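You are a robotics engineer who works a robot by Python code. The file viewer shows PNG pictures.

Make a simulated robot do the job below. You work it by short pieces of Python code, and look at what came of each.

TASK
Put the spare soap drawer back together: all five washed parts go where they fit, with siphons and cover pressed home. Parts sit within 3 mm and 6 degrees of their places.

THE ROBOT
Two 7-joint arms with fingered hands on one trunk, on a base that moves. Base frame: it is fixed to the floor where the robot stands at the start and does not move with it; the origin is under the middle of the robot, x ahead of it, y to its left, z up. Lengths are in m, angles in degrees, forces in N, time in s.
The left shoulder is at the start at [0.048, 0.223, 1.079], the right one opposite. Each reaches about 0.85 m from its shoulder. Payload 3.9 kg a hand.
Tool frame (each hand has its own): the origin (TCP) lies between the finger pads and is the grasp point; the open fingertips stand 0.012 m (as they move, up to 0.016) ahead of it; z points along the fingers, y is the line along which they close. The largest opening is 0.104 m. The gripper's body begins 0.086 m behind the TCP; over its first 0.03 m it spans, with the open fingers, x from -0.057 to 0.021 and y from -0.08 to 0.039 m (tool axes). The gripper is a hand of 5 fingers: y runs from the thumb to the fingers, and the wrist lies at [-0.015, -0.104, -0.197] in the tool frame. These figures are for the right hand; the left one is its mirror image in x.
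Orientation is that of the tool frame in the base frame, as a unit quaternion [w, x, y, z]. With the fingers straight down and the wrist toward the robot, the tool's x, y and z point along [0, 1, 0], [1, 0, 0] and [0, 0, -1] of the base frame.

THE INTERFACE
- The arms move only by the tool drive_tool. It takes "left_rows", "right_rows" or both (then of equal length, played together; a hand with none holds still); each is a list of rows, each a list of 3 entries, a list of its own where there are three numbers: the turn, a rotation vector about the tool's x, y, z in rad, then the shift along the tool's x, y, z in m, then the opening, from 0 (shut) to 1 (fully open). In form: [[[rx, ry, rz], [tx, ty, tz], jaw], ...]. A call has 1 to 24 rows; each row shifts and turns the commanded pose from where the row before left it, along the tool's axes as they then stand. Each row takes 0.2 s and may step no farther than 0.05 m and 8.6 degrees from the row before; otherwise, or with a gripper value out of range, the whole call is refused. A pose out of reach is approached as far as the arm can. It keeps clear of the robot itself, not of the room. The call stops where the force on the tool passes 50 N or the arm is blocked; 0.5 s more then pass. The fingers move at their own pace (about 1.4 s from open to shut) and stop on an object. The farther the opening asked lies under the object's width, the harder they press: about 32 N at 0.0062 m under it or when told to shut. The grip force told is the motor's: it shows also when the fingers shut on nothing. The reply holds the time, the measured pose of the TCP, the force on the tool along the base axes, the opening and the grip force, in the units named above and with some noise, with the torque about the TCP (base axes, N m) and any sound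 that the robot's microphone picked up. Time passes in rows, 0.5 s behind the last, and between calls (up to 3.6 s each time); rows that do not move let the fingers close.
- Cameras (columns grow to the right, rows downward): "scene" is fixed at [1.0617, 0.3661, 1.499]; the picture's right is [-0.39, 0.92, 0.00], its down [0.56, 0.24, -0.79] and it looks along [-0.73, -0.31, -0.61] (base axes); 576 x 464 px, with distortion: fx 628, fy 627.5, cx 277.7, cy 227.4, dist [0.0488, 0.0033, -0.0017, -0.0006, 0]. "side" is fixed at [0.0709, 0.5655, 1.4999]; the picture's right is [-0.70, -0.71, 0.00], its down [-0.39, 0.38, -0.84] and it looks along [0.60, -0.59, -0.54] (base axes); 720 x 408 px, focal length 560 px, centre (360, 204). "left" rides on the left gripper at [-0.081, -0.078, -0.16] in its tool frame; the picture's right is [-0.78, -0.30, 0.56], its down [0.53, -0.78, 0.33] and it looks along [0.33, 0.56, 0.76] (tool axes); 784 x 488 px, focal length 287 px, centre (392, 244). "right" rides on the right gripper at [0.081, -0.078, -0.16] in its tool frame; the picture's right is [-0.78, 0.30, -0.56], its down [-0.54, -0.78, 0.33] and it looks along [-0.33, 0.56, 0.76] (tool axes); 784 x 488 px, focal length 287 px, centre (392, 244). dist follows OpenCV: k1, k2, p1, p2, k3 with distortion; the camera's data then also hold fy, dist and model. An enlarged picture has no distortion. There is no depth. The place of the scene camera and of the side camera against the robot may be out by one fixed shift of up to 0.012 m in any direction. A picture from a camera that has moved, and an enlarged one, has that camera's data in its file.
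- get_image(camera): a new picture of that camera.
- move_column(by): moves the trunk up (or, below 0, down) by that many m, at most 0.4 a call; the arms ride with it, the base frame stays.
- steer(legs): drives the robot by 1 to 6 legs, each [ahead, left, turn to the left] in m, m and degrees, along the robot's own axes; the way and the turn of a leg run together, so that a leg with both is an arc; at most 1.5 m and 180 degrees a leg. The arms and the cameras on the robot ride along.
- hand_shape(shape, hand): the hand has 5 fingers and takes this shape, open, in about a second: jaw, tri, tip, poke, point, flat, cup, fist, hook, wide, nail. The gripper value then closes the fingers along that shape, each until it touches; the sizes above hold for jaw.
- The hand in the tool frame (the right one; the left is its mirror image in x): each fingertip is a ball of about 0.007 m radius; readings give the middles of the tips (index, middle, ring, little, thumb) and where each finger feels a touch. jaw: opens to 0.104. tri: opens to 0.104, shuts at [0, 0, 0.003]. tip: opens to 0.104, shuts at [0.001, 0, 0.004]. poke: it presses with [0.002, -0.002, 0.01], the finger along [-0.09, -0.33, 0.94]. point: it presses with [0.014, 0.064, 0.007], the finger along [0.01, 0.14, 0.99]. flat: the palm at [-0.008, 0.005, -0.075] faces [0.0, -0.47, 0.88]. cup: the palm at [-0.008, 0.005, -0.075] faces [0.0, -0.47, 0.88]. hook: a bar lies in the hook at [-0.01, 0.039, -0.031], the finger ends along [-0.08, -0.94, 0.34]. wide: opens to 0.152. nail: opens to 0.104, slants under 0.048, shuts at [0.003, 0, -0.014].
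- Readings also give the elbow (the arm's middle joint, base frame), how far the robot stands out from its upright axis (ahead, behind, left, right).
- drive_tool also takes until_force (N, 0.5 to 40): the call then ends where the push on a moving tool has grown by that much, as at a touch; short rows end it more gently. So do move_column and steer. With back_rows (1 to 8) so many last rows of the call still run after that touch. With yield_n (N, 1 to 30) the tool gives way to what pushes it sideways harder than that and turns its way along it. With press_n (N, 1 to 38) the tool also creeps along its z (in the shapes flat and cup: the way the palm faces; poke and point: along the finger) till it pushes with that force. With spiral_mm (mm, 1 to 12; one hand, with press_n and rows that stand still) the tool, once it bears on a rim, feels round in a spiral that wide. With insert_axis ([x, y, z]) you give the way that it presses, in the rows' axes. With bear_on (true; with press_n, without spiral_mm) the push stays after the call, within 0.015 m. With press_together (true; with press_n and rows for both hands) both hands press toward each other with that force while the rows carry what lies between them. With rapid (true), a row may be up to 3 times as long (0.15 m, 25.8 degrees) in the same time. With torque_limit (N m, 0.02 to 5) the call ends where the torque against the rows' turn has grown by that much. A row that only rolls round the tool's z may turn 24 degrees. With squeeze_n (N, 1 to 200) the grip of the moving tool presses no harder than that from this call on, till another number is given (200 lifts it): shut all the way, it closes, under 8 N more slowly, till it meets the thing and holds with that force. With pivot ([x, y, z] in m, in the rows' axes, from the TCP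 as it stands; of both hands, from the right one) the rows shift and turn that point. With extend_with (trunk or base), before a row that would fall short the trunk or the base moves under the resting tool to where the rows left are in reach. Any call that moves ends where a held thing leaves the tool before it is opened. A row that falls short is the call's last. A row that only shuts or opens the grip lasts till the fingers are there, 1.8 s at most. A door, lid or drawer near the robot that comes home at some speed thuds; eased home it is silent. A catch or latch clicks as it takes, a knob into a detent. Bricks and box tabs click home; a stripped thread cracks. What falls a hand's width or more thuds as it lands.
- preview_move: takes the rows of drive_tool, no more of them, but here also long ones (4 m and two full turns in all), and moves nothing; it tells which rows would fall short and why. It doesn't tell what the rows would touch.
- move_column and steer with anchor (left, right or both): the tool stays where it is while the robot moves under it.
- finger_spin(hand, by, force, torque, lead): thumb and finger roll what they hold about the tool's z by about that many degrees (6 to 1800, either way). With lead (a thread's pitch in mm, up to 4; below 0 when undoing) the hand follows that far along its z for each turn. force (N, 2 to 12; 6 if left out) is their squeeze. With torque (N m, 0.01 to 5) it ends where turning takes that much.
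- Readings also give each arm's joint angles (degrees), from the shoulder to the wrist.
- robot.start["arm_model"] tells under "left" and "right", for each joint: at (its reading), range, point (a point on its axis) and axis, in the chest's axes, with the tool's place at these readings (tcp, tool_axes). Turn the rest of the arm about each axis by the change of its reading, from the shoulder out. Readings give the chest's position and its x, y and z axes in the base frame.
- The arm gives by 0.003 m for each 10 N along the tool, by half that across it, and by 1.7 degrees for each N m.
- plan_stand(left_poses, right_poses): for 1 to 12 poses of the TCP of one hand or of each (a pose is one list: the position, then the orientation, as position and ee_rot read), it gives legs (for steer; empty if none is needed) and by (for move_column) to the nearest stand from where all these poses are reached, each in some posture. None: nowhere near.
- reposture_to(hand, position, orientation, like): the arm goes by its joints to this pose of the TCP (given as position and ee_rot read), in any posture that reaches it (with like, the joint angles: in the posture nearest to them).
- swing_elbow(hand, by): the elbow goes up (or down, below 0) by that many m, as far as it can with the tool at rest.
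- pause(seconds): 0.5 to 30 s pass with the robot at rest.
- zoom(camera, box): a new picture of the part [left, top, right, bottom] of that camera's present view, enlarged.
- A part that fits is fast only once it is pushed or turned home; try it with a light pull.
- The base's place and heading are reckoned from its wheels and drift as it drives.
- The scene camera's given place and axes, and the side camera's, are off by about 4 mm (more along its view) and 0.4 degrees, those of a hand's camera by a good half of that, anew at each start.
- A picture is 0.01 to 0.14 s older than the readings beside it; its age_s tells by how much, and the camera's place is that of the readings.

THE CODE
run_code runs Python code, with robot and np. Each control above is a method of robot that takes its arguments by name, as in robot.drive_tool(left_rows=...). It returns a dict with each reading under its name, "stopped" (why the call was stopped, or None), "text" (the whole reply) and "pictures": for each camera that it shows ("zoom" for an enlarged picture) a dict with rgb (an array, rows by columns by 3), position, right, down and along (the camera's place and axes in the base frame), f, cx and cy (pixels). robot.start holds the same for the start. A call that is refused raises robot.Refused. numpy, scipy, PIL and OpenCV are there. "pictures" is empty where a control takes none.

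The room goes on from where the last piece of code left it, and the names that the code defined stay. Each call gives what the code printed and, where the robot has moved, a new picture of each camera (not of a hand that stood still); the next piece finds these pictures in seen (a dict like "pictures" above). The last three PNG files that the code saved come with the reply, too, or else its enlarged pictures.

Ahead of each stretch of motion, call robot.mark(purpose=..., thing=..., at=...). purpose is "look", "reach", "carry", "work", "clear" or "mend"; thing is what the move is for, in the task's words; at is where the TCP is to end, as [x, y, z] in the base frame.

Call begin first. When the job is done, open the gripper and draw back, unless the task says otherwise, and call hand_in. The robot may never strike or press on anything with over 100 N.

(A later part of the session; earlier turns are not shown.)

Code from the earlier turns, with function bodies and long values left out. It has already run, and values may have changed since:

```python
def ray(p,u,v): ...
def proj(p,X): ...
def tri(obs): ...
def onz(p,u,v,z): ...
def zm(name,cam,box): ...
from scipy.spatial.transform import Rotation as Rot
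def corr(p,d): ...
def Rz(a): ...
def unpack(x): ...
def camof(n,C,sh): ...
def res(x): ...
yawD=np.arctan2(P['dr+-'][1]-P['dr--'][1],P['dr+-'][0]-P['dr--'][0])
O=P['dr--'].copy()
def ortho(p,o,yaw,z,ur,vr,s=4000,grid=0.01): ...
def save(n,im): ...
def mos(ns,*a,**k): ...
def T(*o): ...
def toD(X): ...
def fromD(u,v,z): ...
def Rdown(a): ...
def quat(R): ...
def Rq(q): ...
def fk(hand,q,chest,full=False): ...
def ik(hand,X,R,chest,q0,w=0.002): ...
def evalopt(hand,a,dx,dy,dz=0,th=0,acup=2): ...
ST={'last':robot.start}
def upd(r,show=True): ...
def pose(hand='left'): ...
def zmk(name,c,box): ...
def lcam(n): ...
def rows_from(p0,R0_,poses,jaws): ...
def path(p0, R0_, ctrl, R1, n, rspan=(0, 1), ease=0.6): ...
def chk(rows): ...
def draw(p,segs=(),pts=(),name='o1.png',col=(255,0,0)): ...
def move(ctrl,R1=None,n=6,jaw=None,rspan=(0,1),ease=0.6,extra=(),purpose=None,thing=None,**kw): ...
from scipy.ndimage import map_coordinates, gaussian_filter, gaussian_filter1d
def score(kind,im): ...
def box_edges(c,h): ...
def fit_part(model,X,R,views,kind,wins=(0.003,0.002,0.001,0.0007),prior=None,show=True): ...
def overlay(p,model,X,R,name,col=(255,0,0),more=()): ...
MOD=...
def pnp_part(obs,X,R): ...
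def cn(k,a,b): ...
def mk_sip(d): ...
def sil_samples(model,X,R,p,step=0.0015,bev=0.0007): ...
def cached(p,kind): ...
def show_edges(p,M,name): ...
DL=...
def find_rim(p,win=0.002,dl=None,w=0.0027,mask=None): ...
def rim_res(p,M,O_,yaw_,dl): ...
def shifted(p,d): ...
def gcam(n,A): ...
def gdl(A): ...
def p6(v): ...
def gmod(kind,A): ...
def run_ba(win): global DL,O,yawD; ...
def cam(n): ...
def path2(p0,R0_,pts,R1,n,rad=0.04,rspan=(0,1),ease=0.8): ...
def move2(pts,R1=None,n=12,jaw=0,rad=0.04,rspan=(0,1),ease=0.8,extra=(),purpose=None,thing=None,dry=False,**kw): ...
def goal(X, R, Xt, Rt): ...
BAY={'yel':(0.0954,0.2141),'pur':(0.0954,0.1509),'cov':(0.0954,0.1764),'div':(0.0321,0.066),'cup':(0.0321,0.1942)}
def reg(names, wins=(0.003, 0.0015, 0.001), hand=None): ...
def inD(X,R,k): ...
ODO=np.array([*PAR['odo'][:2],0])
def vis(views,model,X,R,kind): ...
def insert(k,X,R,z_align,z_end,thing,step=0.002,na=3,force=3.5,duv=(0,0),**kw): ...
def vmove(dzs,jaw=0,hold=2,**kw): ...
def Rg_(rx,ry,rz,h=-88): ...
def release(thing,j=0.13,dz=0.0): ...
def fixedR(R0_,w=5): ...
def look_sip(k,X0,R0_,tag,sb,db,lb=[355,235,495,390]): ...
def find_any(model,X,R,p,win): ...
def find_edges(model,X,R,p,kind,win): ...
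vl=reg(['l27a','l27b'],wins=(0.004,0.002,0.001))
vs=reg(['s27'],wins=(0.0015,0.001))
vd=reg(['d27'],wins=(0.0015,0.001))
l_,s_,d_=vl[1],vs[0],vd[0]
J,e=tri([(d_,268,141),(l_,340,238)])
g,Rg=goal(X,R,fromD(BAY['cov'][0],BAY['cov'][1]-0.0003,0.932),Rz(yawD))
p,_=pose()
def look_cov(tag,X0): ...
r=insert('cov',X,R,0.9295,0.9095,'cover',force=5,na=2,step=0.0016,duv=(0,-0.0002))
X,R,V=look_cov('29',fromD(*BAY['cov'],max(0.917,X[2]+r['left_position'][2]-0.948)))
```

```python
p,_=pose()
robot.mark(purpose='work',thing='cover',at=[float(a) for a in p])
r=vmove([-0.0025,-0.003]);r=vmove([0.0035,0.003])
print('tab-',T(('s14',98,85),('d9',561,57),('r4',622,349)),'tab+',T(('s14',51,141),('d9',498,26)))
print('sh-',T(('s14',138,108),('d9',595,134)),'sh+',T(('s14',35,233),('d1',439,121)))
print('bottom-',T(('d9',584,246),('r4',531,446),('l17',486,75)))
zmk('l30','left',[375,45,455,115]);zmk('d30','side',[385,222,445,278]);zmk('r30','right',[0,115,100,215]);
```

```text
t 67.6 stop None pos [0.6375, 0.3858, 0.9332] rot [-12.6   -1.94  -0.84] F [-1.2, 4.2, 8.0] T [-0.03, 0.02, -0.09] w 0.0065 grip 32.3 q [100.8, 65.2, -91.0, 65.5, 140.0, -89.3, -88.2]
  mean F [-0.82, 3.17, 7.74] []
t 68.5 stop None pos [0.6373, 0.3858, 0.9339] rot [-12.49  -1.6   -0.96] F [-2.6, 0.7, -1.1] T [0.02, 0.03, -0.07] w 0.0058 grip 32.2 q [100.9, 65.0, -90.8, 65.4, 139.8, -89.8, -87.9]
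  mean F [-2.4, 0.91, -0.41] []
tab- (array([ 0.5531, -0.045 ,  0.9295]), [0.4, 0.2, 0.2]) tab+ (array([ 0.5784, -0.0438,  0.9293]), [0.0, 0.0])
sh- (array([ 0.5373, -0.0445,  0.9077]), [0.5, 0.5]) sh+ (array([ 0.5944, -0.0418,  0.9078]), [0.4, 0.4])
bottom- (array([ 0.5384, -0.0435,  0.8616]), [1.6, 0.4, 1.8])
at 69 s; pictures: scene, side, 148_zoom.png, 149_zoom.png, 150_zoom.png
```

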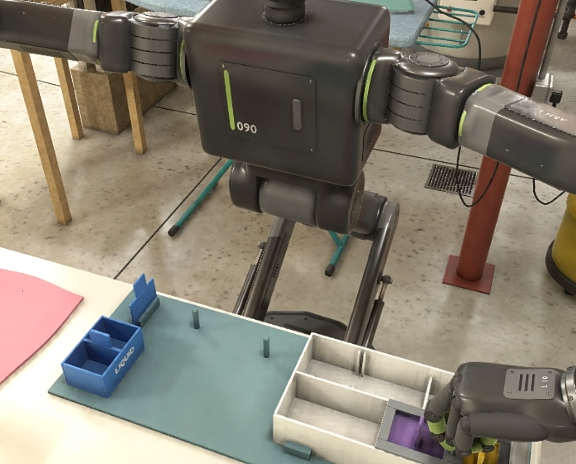

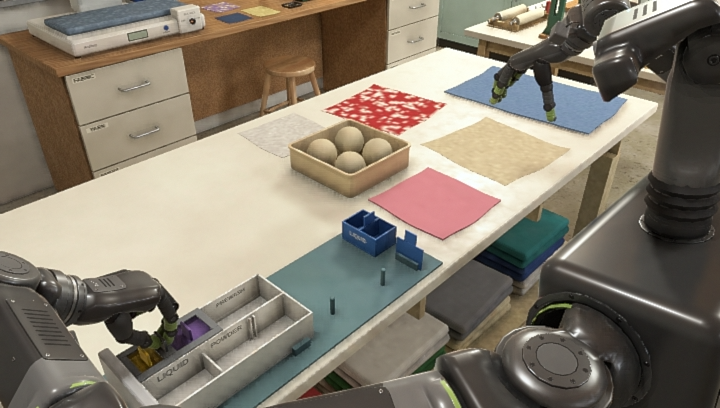

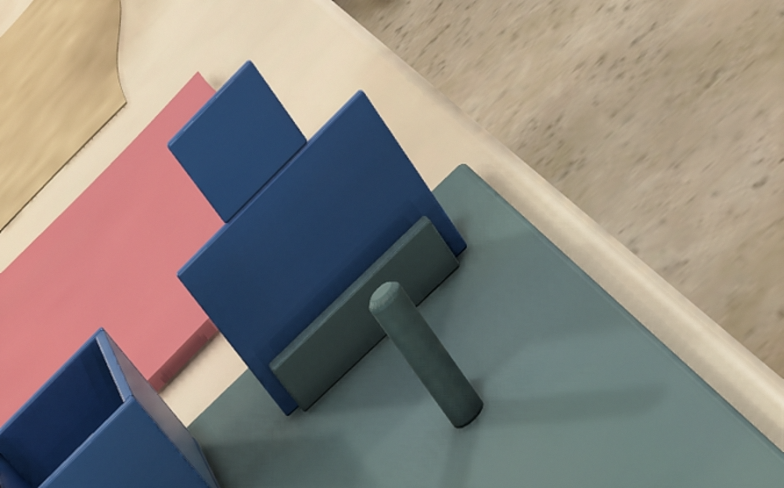

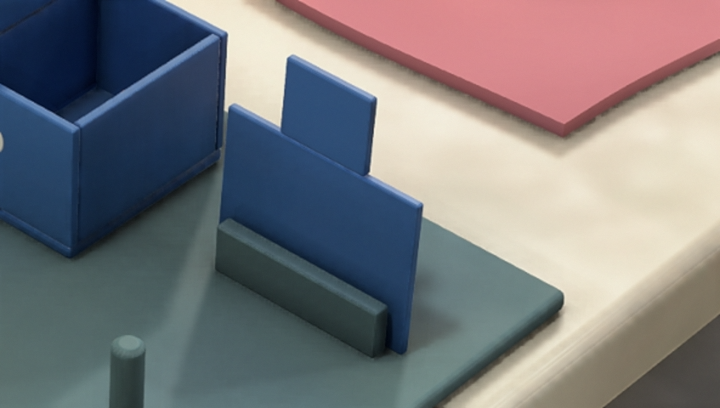

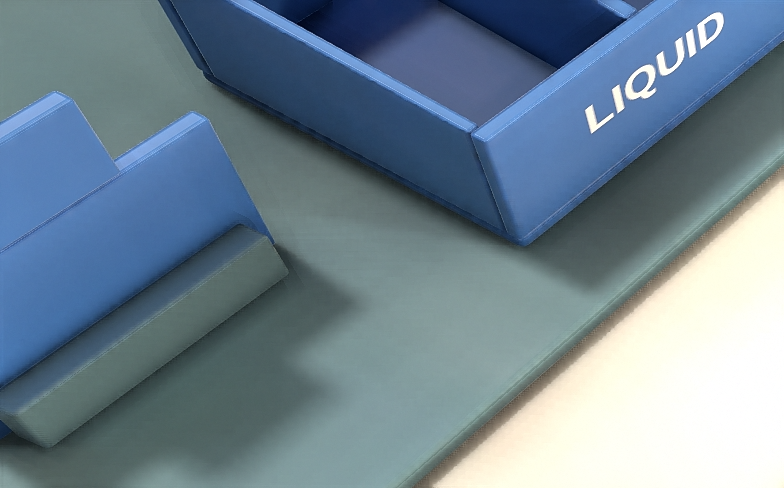

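```python
r=vmove([0.0016])
MOD['div']=[('box',[0,0,-0.023],[0.0291,0.0015,0.023]),('box',[0,0,0.011],[0.013,0.0015,0.011])]
Vd=[cam('s14'),cam('d30'),cam('r4'),cam('s8')]
Xd,Rd=fit_part(MOD['div'],[0.566,-0.0435,0.908],Rz(yawD),Vd,'blu',wins=(0.002,0.001,0.0007));vis(Vd,MOD['div'],Xd,Rd,'blu')
```

```text
t 69.2 stop None pos [0.637, 0.3852, 0.9335] rot [-12.49  -1.6   -0.96] F [-1.7, -1.0, -4.6] T [0.06, 0.05, -0.1] w 0.0057 grip 31.9 q [101.0, 65.0, -90.8, 65.4, 139.7, -89.9, -87.8]
  mean F [-2.71, -0.36, -4.33] []
fit [ 0.5657 -0.0434  0.9077] rot [ 2.32 -0.05  2.14] n [97, 73, 77, 73] med mm 0.064
at 69 s; pictures: scene, side, o1.png, o2.png, o3.png
```

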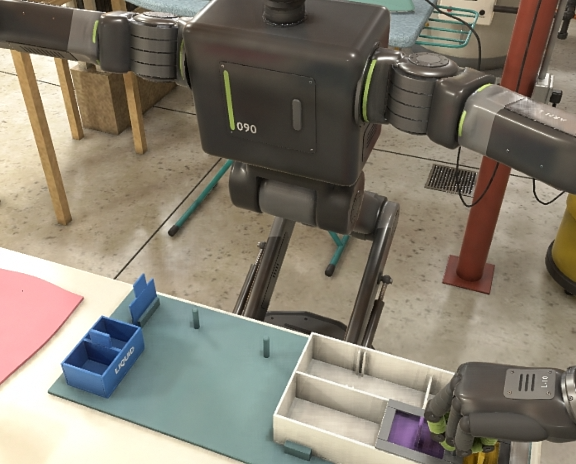

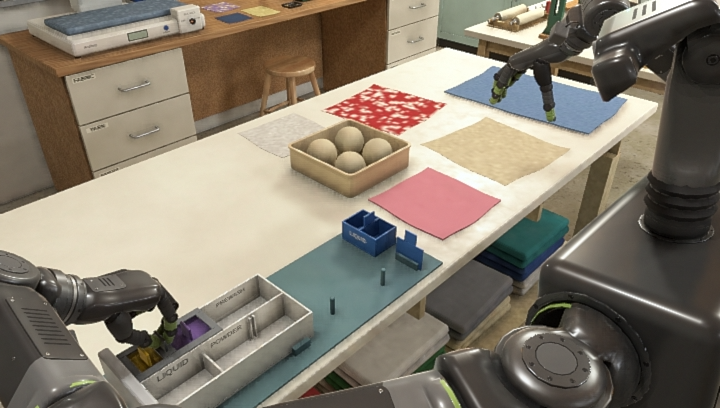

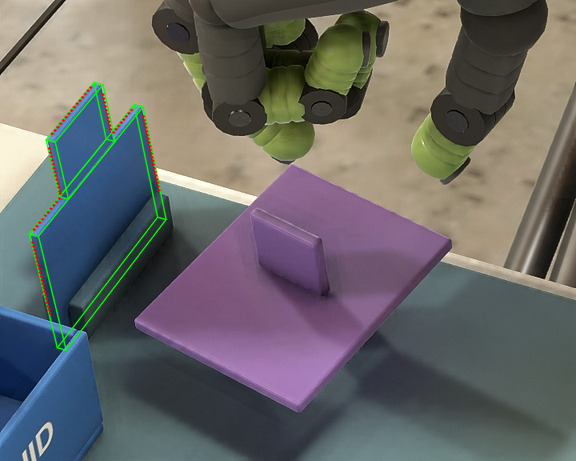

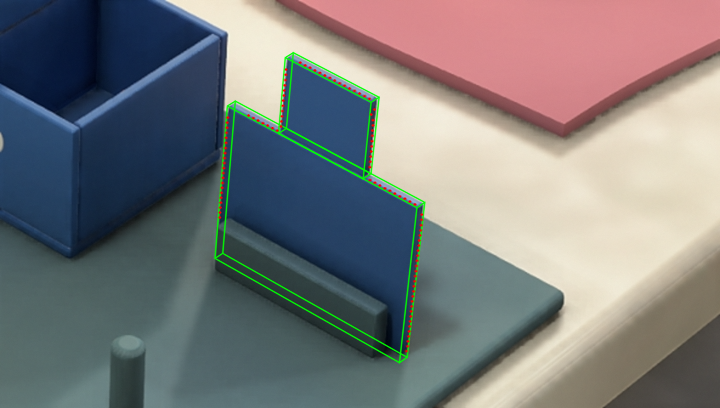

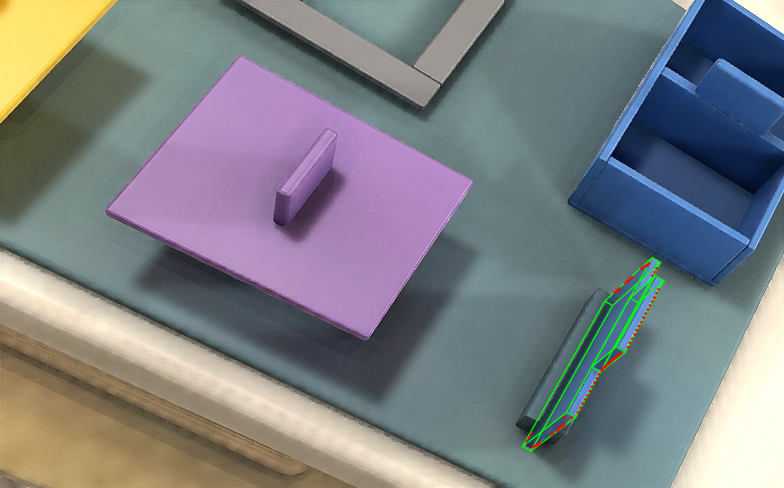

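```python
p,S=pose();robot.mark(purpose='clear',thing='cover',at=[float(a) for a in p+[0,0,0.03]])
j=0.15
upd(robot.drive_tool(left_rows=[[[0,0,0],[0,0,0],j]]+[[[0,0,0],[float(a) for a in S.T@np.array(d)],j] for d in ([0,-0.0015,0.004],[0,0,0.011],[0,0,0.015])]))
gD=Xd+Rd@[0,0,0.014]+[0,0.0004,0.004]-ODO;print(gD)
p,_=pose();g=gD+[0,0,0.032]
r=move2([[p[0],p[1]-0.008,1.005],[g[0],g[1],1.005],g],Rg_(-4,0,0.5),n=17,jaw=(0.15,0.25),rad=[(0.03,0.05),(0.05,0.035)],purpose='reach',thing='divider')
zmk('l31','left',[335,235,490,375]); zmk('s31','scene',[90,235,200,335]); zmk('d31','side',[370,205,460,280]);
```

```text
t 72.0 stop None pos [0.6382, 0.3834, 0.9666] rot [-12.49  -1.48  -0.96] F [0.4, -0.3, -0.2] T [0.06, 0.0, 0.03] w 0.0153 grip 0.1 q [103.8, 64.3, -88.7, 64.6, 139.0, -93.0, -84.3]
[ 0.5634 -0.0441  0.9257]
n 17 max step 0.040 rot 0.7 to [ 0.5634 -0.0441  0.9577]
t 76.6 stop None pos [0.5639, -0.043, 0.9579] rot [-4.47 -0.19  0.64] F [-0.8, 0.9, 0.9] T [0.02, -0.02, -0.03] w 0.0251 grip 0.1 q [115.5, 28.6, -99.3, 104.7, 117.1, -45.4, -18.6]
at 77 s; pictures: scene, left, side, 157_zoom.png, 158_zoom.png, 159_zoom.png
```

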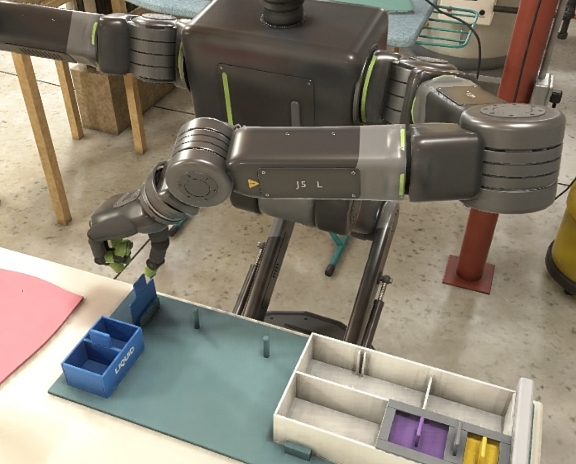

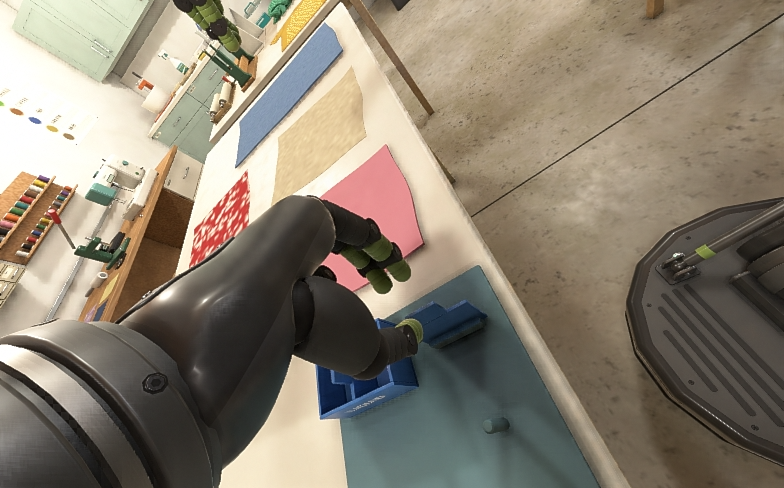

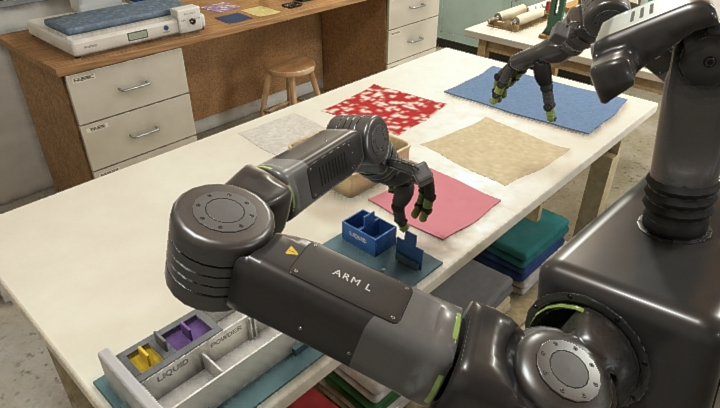

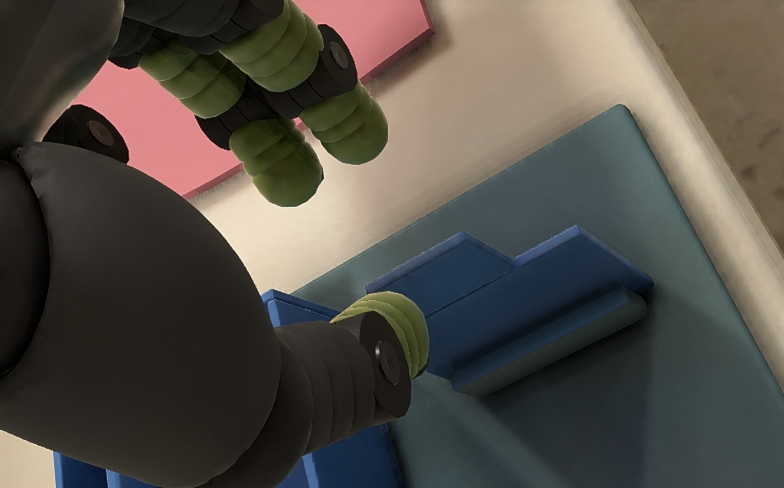

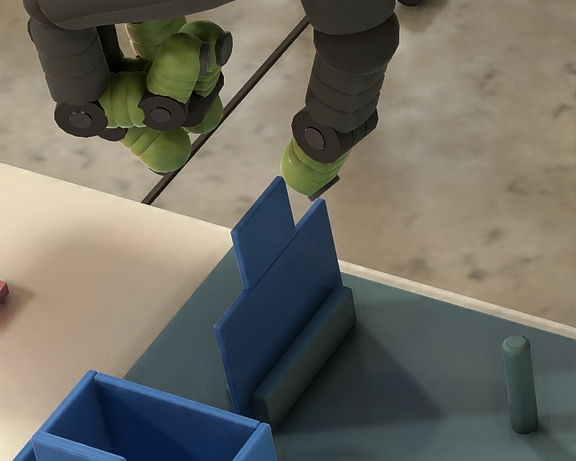

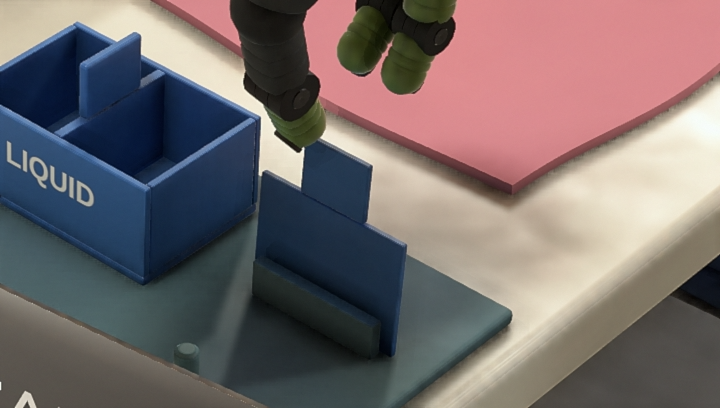

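```python
l_=cam('l31')
Xl,Rl=fit_part(MOD['div'],Xd,Rd,[l_],'any',wins=(0.003,0.002,0.001),prior=lambda X,R:np.concatenate([fixedR(Rd)(X,R),[(X[2]-Xd[2])*1000]]))
print('seen by hand minus world',(Xl-Xd)*1000);vis([l_],MOD['div'],Xl,Rl,'any')
p,S=pose();tips=p+np.array(ST['last']['left_fingertips'])@S.T+ODO
print(T(('s31',306,169),('d31',302,122)),tips[4]);print(T(('s31',165,149),('d31',360,51)),tips[1])
```

```text
fit [ 0.5669 -0.0442  0.9034] rot [3.35 0.22 2.14] n [99] med mm 0.064
seen by hand minus world [ 1.1925 -0.8176 -4.3214]
(array([ 0.5656, -0.0253,  0.9498]), [0.1, 0.1]) [ 0.5652 -0.0221  0.953 ]
(array([ 0.5763, -0.0646,  0.9524]), [0.4, 0.4]) [ 0.5759 -0.0619  0.9557]
at 77 s; pictures: o1.png
```

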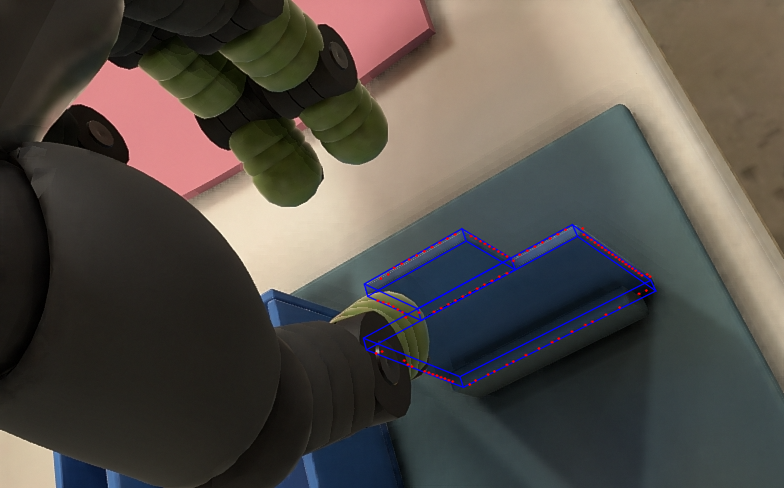

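```python
g=gD+[-0.0007,0.0013,0]
r=move([g+[0,0,0.02],g],n=5,jaw=(0.25,0.15),extra=[0,0],purpose='reach',thing='divider');print(r['left_fingertips'],r['left_touch'],r.get('left_mean force'))
zmk('l32','left',[355,245,490,365]); zmk('s32','scene',[95,245,195,335]); zmk('d32','side',[370,210,460,280]);
```

```text
n 7 max step 0.008 rot 0.0 to [ 0.5627 -0.0428  0.9257]
t 79.4 stop None pos [0.5616, -0.0428, 0.9258] rot [-4.47 -0.19  0.64] F [-0.3, 0.4, 1.1] T [-0.03, -0.02, 0.01] w 0.0 grip 32.0 q [113.1, 28.5, -102.7, 105.9, 114.3, -41.3, -18.9]
[[-0.0089, 0.0045, 0.0043], [0.0079, 0.006, 0.0027], [0.0254, -0.0072, -0.0594], [0.0361, -0.007, -0.0646], [-0.0006, -0.0067, 0.0018]] [[-0.008, 0.001, 0.0037], [0.0085, 0.0015, 0.003], None, None, [-0.0001, -0.0012, 0.0027]] [-0.26, 0.24, 0.31]
at 79 s; pictures: scene, left, side, 162_zoom.png, 163_zoom.png, 164_zoom.png
```

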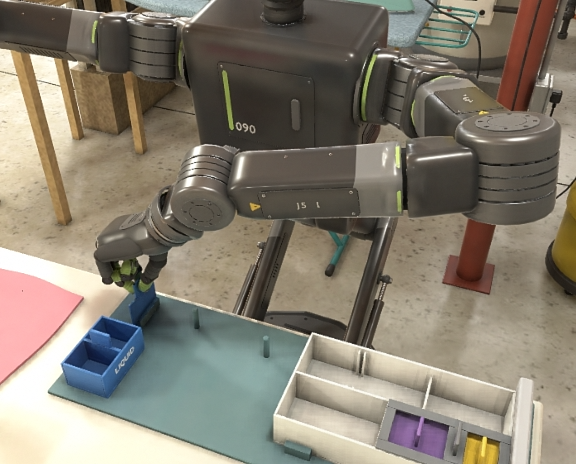

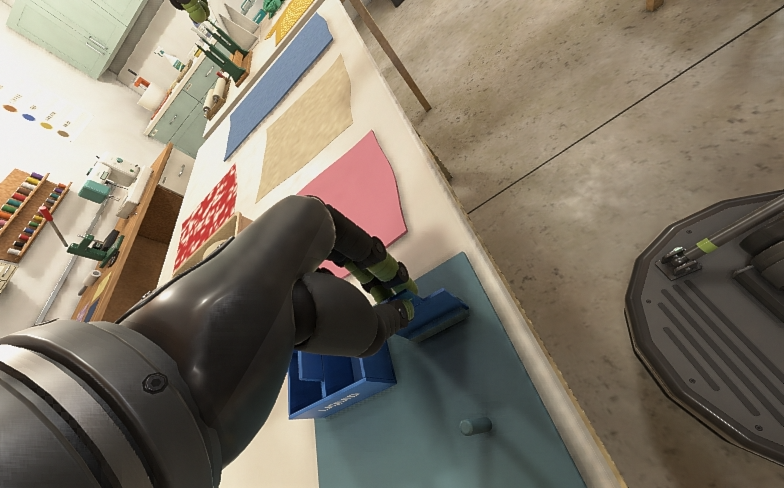

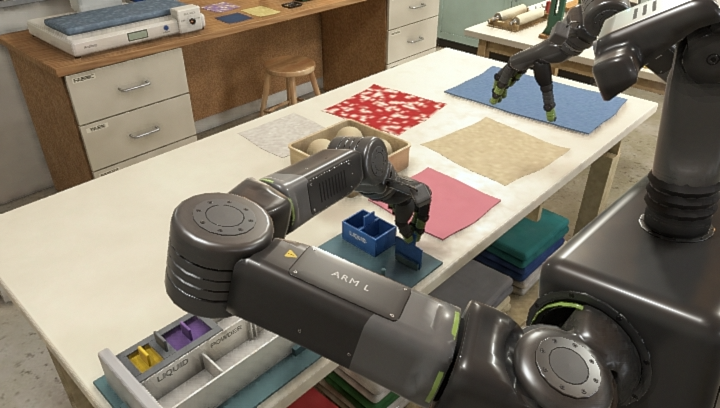

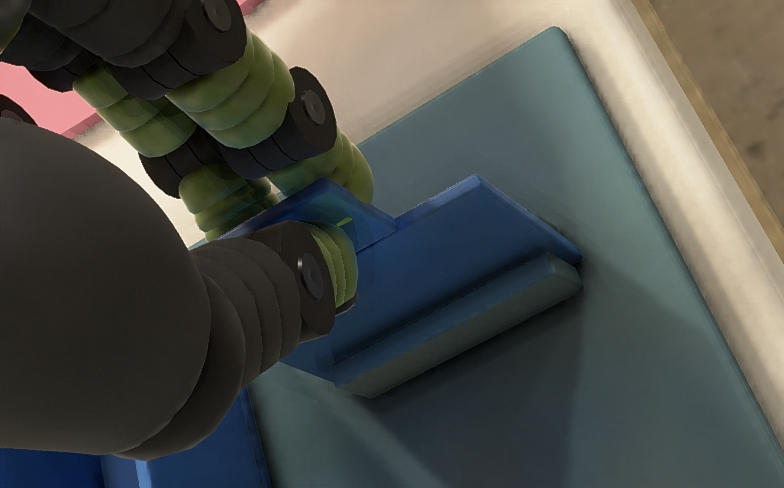

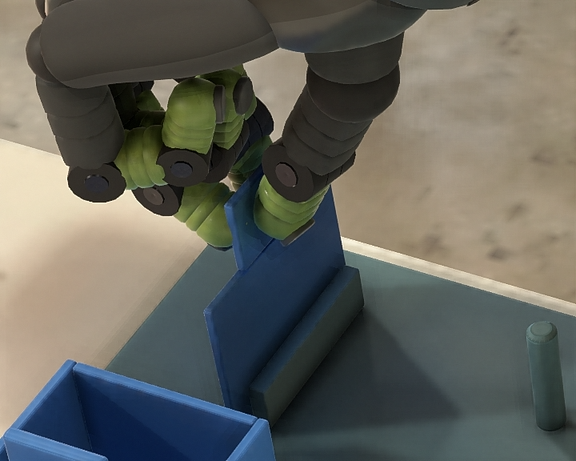

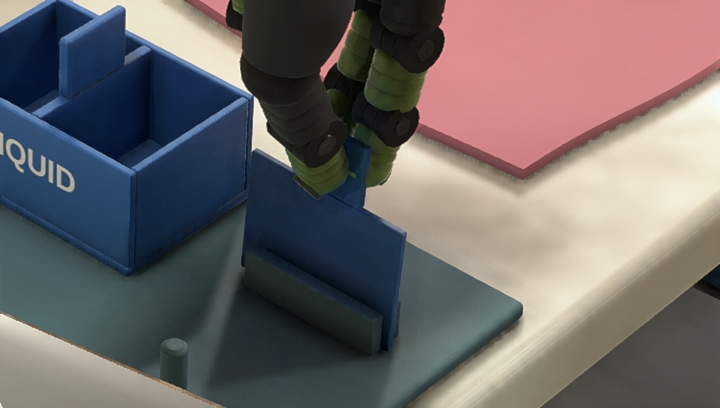

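```python
Vd=[cam('s32'),cam('d32'),cam('l32')]
X,R=fit_part(MOD['div'],Xd,Rd,Vd[:2],'blu',wins=(0.004,0.002,0.001,0.0007))
vis(Vd,MOD['div'],X,R,'blu')
print('ribs',[toD(T(*o)[0]) for o in ([('r2',158,204),('l4',283,281),('s3',343,249),('d11',636,123)],[('r2',179,216),('l4',298,269),('s3',319,241),('d11',654,112)],[('r2',26,276),('l4',371,406),('s3',393,110)],[('r2',49,289),('l4',389,394),('s3',371,104)])])
```

```text
fit [ 0.5668 -0.0428  0.9083] rot [ 1.91 -1.01  1.89] n [49, 62] med mm 0.046
ribs [array([ 0.0591,  0.0698, -0.0031]), array([ 0.0592,  0.0627, -0.0028]), array([ 0.005 ,  0.0695, -0.003 ]), array([ 0.0052,  0.0627, -0.0029])]
at 79 s; pictures: o1.png, o2.png, o3.png
```

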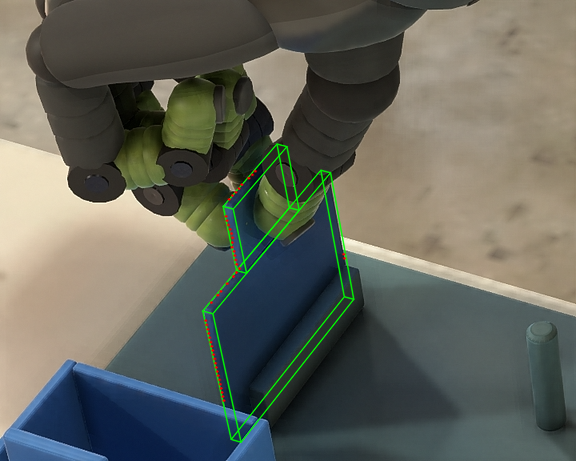

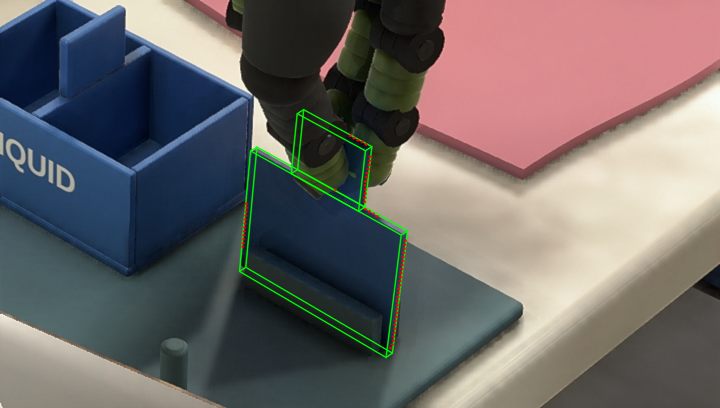

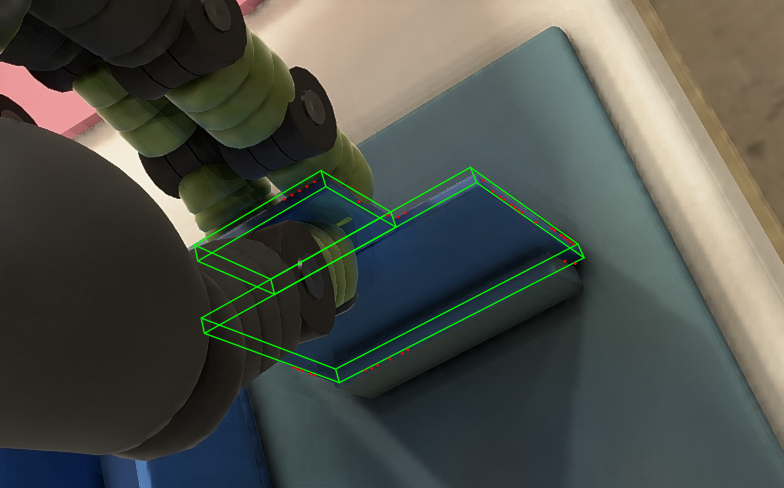

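```python
BAY['div']=(0.0321,0.06615)
g,Rg=goal(X,R,fromD(*BAY['div'],0.967),Rz(yawD));p,_=pose();g=g-[-0.0005,0.002,0]
print(np.degrees(Rot.from_matrix(Rg@Rdown(-88).T).as_rotvec()))
r=move2([p+[0,0,0.085],[g[0],g[1],p[2]+0.085],g],Rg,n=16,rad=[(0.045,0.06),(0.05,0.025)],rspan=(0.12,0.8),ease=0.8,purpose='carry',thing='divider')
print(r['left_fingertips'],r['left_touch'])
zmk('l33a','left',[335,190,640,488]); zmk('l33b','left',[370,250,500,375]); zmk('s33','scene',[305,285,415,410]); zmk('d33','side',[200,250,320,360]);
```

```text
[-6.3867  0.7798  0.9148]
n 16 max step 0.033 rot 0.3 to [0.5738 0.2597 0.9845]
t 83.8 stop None pos [0.5752, 0.2585, 0.9859] rot [-5.98  0.7   0.75] F [0.3, 0.0, -0.3] T [-0.01, 0.02, 0.01] w 0.0 grip 32.2 q [111.3, 68.3, -91.2, 99.0, 132.8, -76.8, -56.4]
[[-0.0089, 0.0045, 0.0043], [0.0084, 0.0061, 0.0035], [0.0252, -0.005, -0.0651], [0.0368, -0.0057, -0.0699], [-0.0006, -0.0067, 0.0018]] [[-0.008, 0.0009, 0.0043], [0.009, 0.0014, 0.0032], None, None, [0.0, -0.0011, 0.0028]]
at 84 s; pictures: scene, left, side, 169_zoom.png, 170_zoom.png, 171_zoom.png
```

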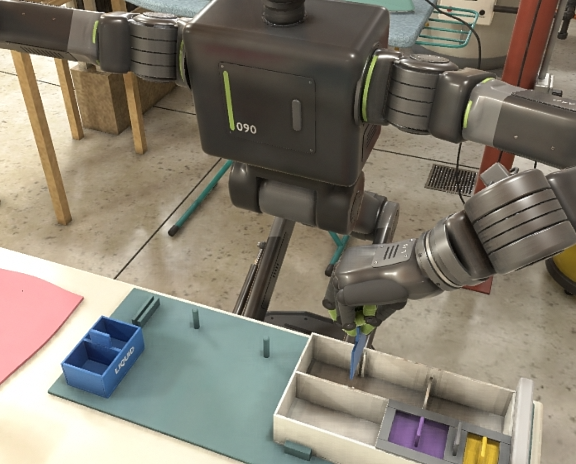

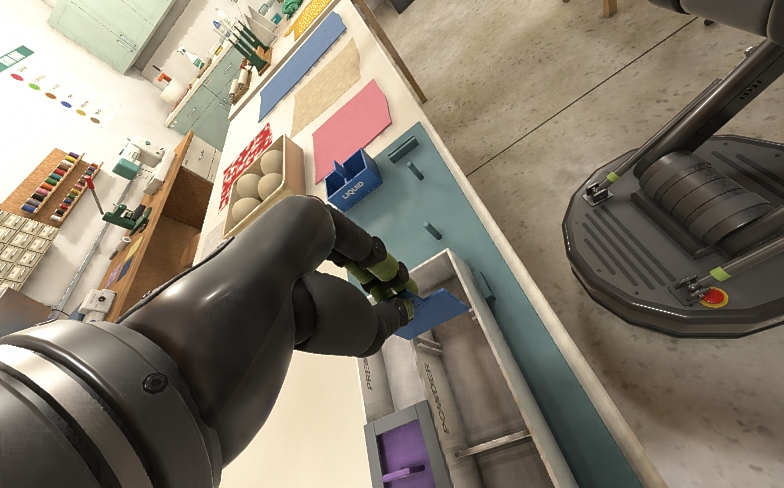

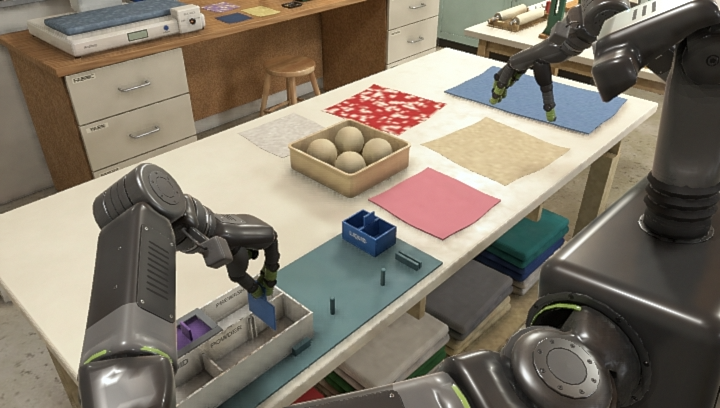

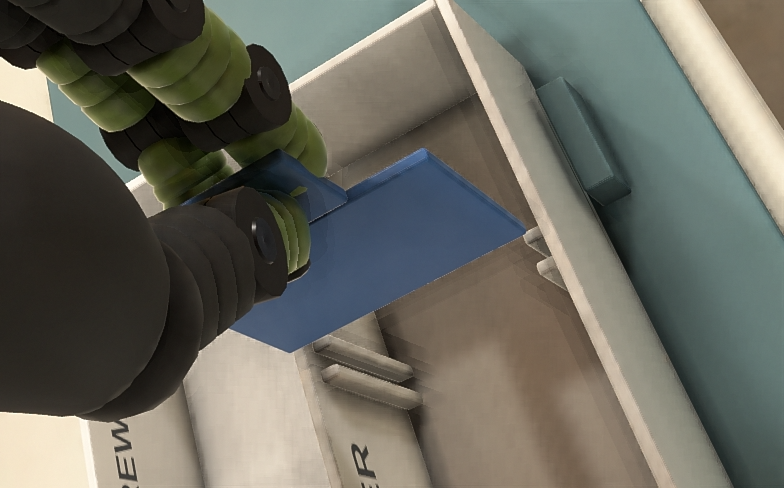

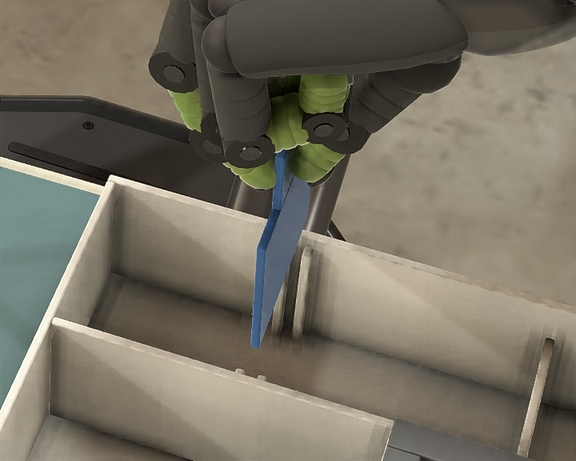

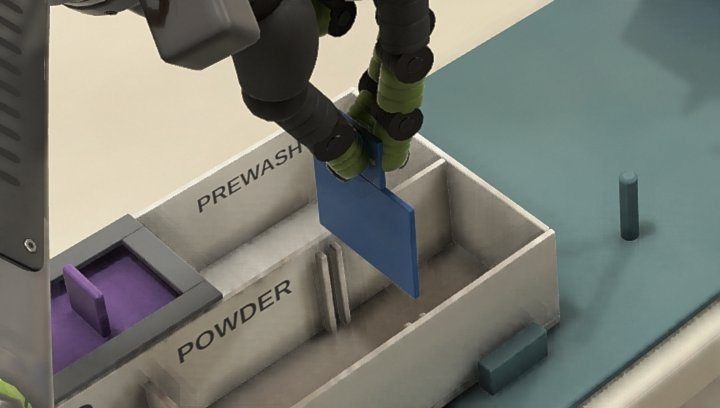

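```python
DL={k:v for k,v in DL.items() if k not in('c1','c2')}
DL['m']=DL['m'][:3]+(0.108,);DL['f']=DL['f'][:3]+(0.108,);DL['e']=DL['e'][:3]+(0.06,)
vl=reg(['l33a','l33b'],wins=(0.004,0.002,0.001));vs=reg(['s33'],wins=(0.0015,0.001));vd=reg(['d33'],wins=(0.0015,0.001));V=[vl[1],vs[0],vd[0]]
X,R=fit_part(MOD['div'],fromD(*BAY['div'],0.968),Rz(yawD),V,'blu',wins=(0.004,0.002,0.001,0.0007));inD(X,R,'div')
for sub in (V[:2],V[::2],V[1:]): inD(*fit_part(MOD['div'],X,R,sub,'blu',wins=(0.001,),show=False),'div')
print('bottom corners',toD(X+R@[-0.029,0,-0.046]),toD(X+R@[0.029,0,-0.046]))
print('ribs',[toD(onz(V[0],u,v,0.9105)) for u,v in((320,346),(328,373),(530,236),(545,266))],[toD(onz(V[1],u,v,0.9105)) for u,v in((240,371),(262,378),(307,251))])
vis(V,MOD['div'],X,R,'blu')
```

```text
['l33a', 'l33b'] n 92 med 0.05 d mm [-1.9  1.9  1. ] deg [ 0.05 -0.16  0.02] ['b', 'f', 'n']
['s33'] n 66 med 0.07 d mm [-0.3  0.2  0.1] deg [ 0.04  0.05 -0.03] ['b', 'm', 'n']
['d33'] n 68 med 0.09 d mm [-0.6  0.2 -0.1] deg [ 0.04  0.01 -0.02] ['b', 'f', 'm', 'n']
fit [0.5836 0.2592 0.9802] rot [-0.82 -3.99 11.2 ] n [0, 94, 19] med mm 0.252
  off bay mm [ 5.36 -2.1 ] z 0.9802 rot [-0.74 -4.    9.07]
  off bay mm [-20.43  -8.1 ] z 0.9113 rot [-5.25 33.98  8.26]
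  off bay mm [ 5.97 -2.55] z 0.9811 rot [-0.73 -3.87  9.07]
  off bay mm [ 5.5  -2.12] z 0.9816 rot [-0.86 -3.96  9.25]
bottom corners [0.0121 0.059  0.0189] [0.0693 0.0682 0.0228]
ribs [array([ 0.0594,  0.0641, -0.003 ]), array([ 0.0594,  0.0705, -0.003 ]), array([ 0.0049,  0.0635, -0.003 ]), array([ 0.0047,  0.0706, -0.003 ])] [array([ 0.059 ,  0.0633, -0.003 ]), array([ 0.0591,  0.0703, -0.003 ]), array([ 0.0048,  0.07  , -0.003 ])]
at 84 s; pictures: o1.png, o2.png, o3.png
```

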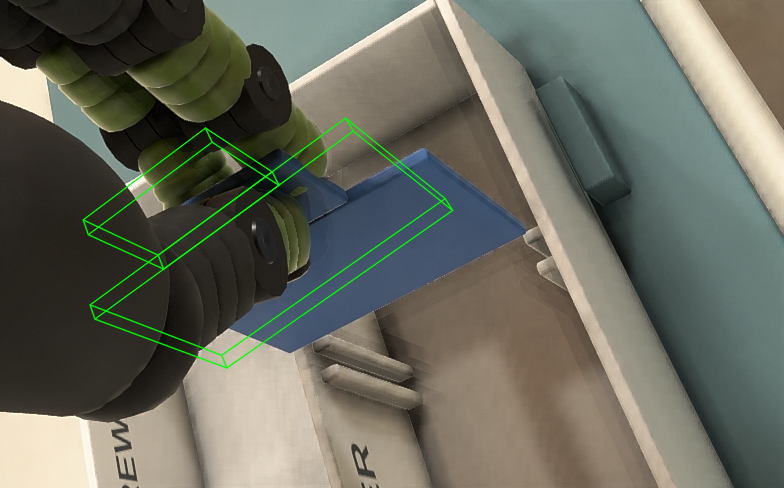

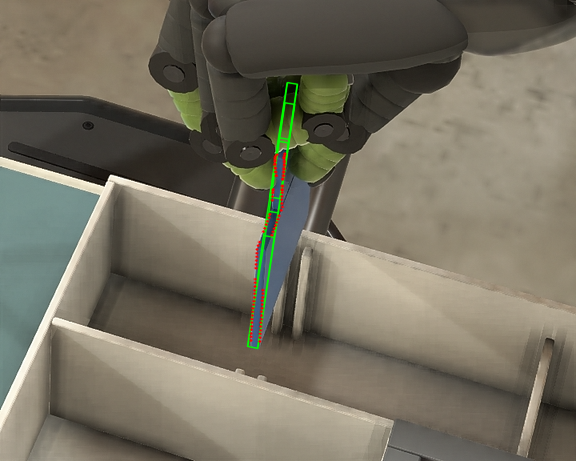

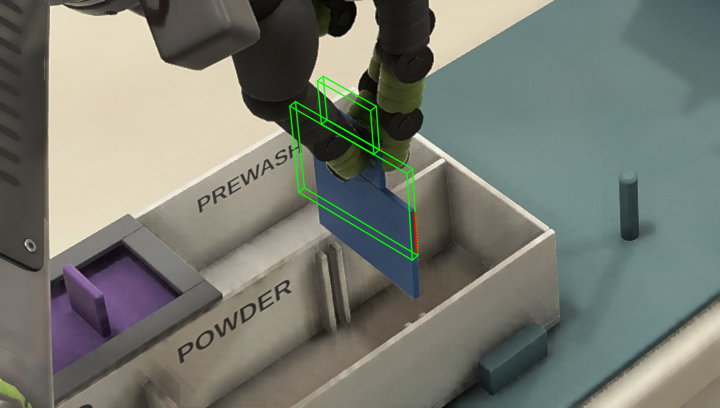

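```python
score_old=score
def score(kind,im):
    if kind!='bl2': return score_old(kind,im)
    f=gaussian_filter(im.astype(float),(0.7,0.7,0));Rr_,G,B=f[...,0],f[...,1],f[...,2];s=Rr_+G+B+30
    return np.clip(((B-G)/s+0.02)/0.085,0,1)
l_,s_,d_=V
X,R=pnp_part([(l_,[-0.029,0.0013,-0.046],525,233),(l_,[0.029,0.0013,-0.046],290,352),(l_,[-0.029,-0.001,0],425,150),(d_,[-0.029,0,-0.046],417,297),(d_,[0.029,0.0013,-0.046],320,226),(d_,[-0.029,0,0],412,209),(s_,[0.029,0,-0.046],255,347),(s_,[0.029,0,0],262,246)],fromD(*BAY['div'],0.968),Rz(yawD));inD(X,R,'div')
X,R=fit_part(MOD['div'],X,R,V,'bl2',wins=(0.0015,0.001,0.0007));inD(X,R,'div')
for sub in (V[:2],V[::2],V[1:]): inD(*fit_part(MOD['div'],X,R,sub,'bl2',wins=(0.001,),show=False),'div')
print('bottom corners',toD(X+R@[-0.029,0,-0.046]),toD(X+R@[0.029,0,-0.046]))
ims=[]
for v in V:
    q=dict(v);q['rgb']=overlay(v,MOD['div'],X,R,None,col=(0,255,0));ims.append(q)
show_edges(ims[0],find_edges(MOD['div'],X,R,V[0],'bl2',0.001),'o1.png');show_edges(ims[2],find_edges(MOD['div'],X,R,V[2],'bl2',0.001),'o2.png')
save('o3.png',np.hstack([ortho(v,O,yawD,0.9105,(-0.005,0.07),(0.05,0.082),s=9000,grid=0.005) for v in V+[cam('l8')]]))
```

```text
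pnp [0.5763 0.2611 0.9693] [ 0.29 -1.16  2.17] [ 2.2  0.2  0.   0.1 -2.1 -0.9  0.8  2.5 -0.3 -2.  -1.9  0.6 -2.8  2.
  1.8 -0.7]
  off bay mm [-1.86  0.12] z 0.9693 rot [ 0.31 -1.15  0.04]
fit [0.5763 0.2608 0.9701] rot [ 1.14 -0.86  2.1 ] n [103, 92, 111] med mm 0.1
  off bay mm [-1.89 -0.24] z 0.9701 rot [ 1.16 -0.84 -0.03]
  off bay mm [-1.77 -0.32] z 0.9697 rot [ 1.21 -0.75  0.11]
  off bay mm [-2.18  0.17] z 0.9697 rot [ 0.39 -1.45  0.04]
  off bay mm [-1.8  -0.33] z 0.9704 rot [ 1.31 -0.57 -0.09]
bottom corners [0.0019 0.0668 0.0102] [0.0599 0.0668 0.0111]
at 84 s; pictures: o1.png, o2.png, o3.png
```

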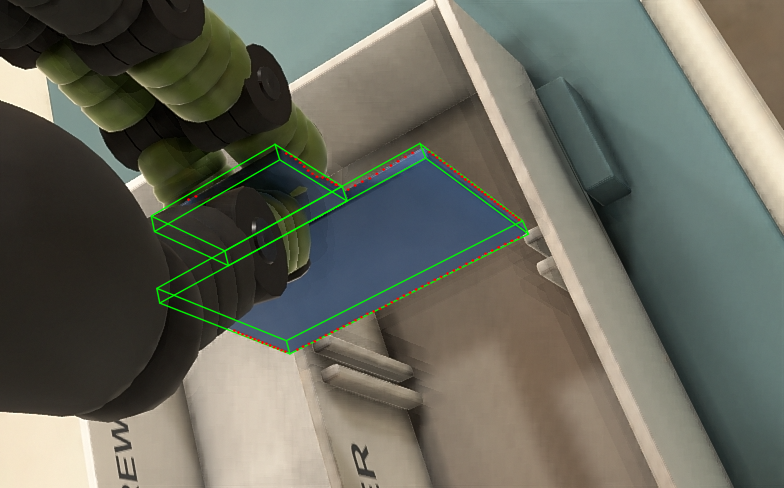

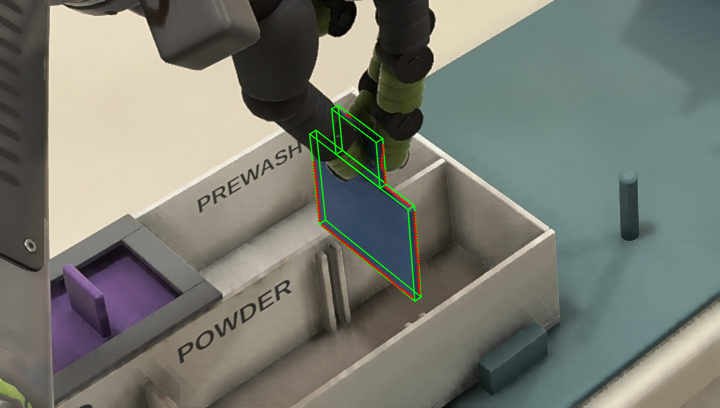

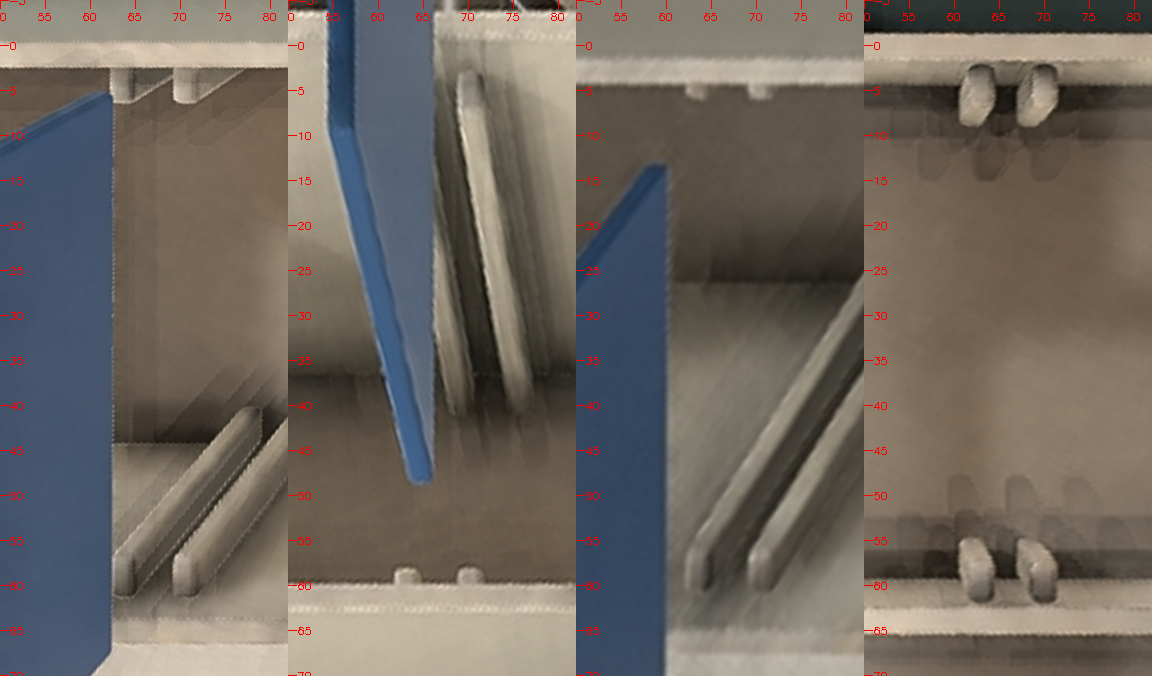

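```python
BAY['div']=(0.03205,0.0669)
r=insert('div',X,R,0.966,0.9085,'divider',force=3.5,na=2,step=0.0027);print([l for l in r['text'].split('\n') if l.startswith('heard')])
```

```text
n 24 max step 0.003 rot 0.7 [0.5772 0.2599 0.9243]
t 89.2 stop stopped in row 24 (left hand): the force on the tool changed by as much as was asked; the commanded pose now lies on the row's line, as far along as the tool got pos [0.5773, 0.2609, 0.9293] rot [-7.13  1.37  0.75] F [-1.1, 0.7, 1.4] T [0.03, 0.02, 0.0] w 0.0 grip 32.3 q [106.5, 69.4, -95.1, 99.7, 132.7, -70.9, -62.4]
part z about 0.9135166736613876
[]
at 89 s; pictures: scene, left, side
```

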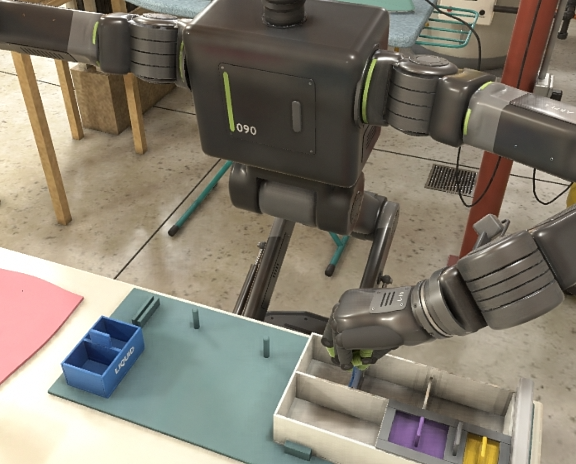

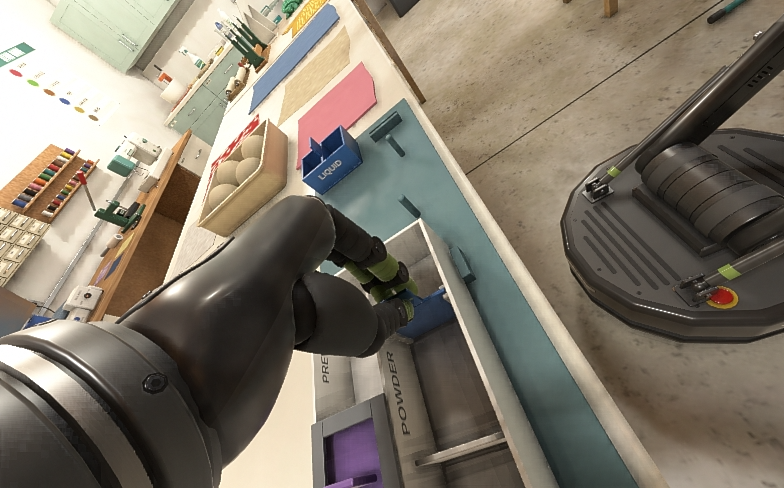

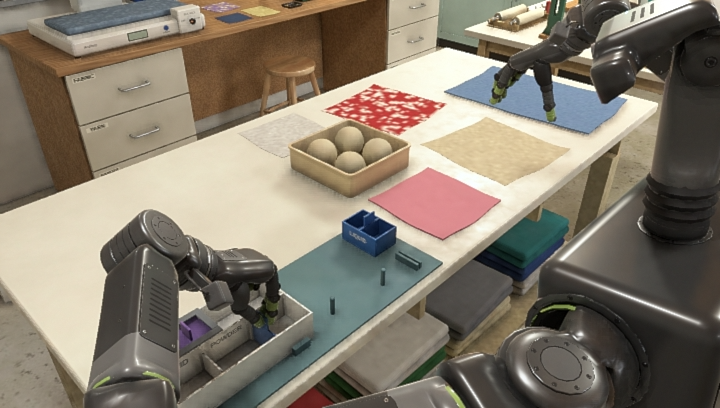

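```python
zmk('l34a','left',[335,190,640,488]); zmk('l34b','left',[370,250,500,375]); zmk('s34','scene',[310,330,406,410]); zmk('d34','side',[210,285,330,360]);
```

```text
at 89 s; pictures: 177_zoom.png, 178_zoom.png, 179_zoom.png
```

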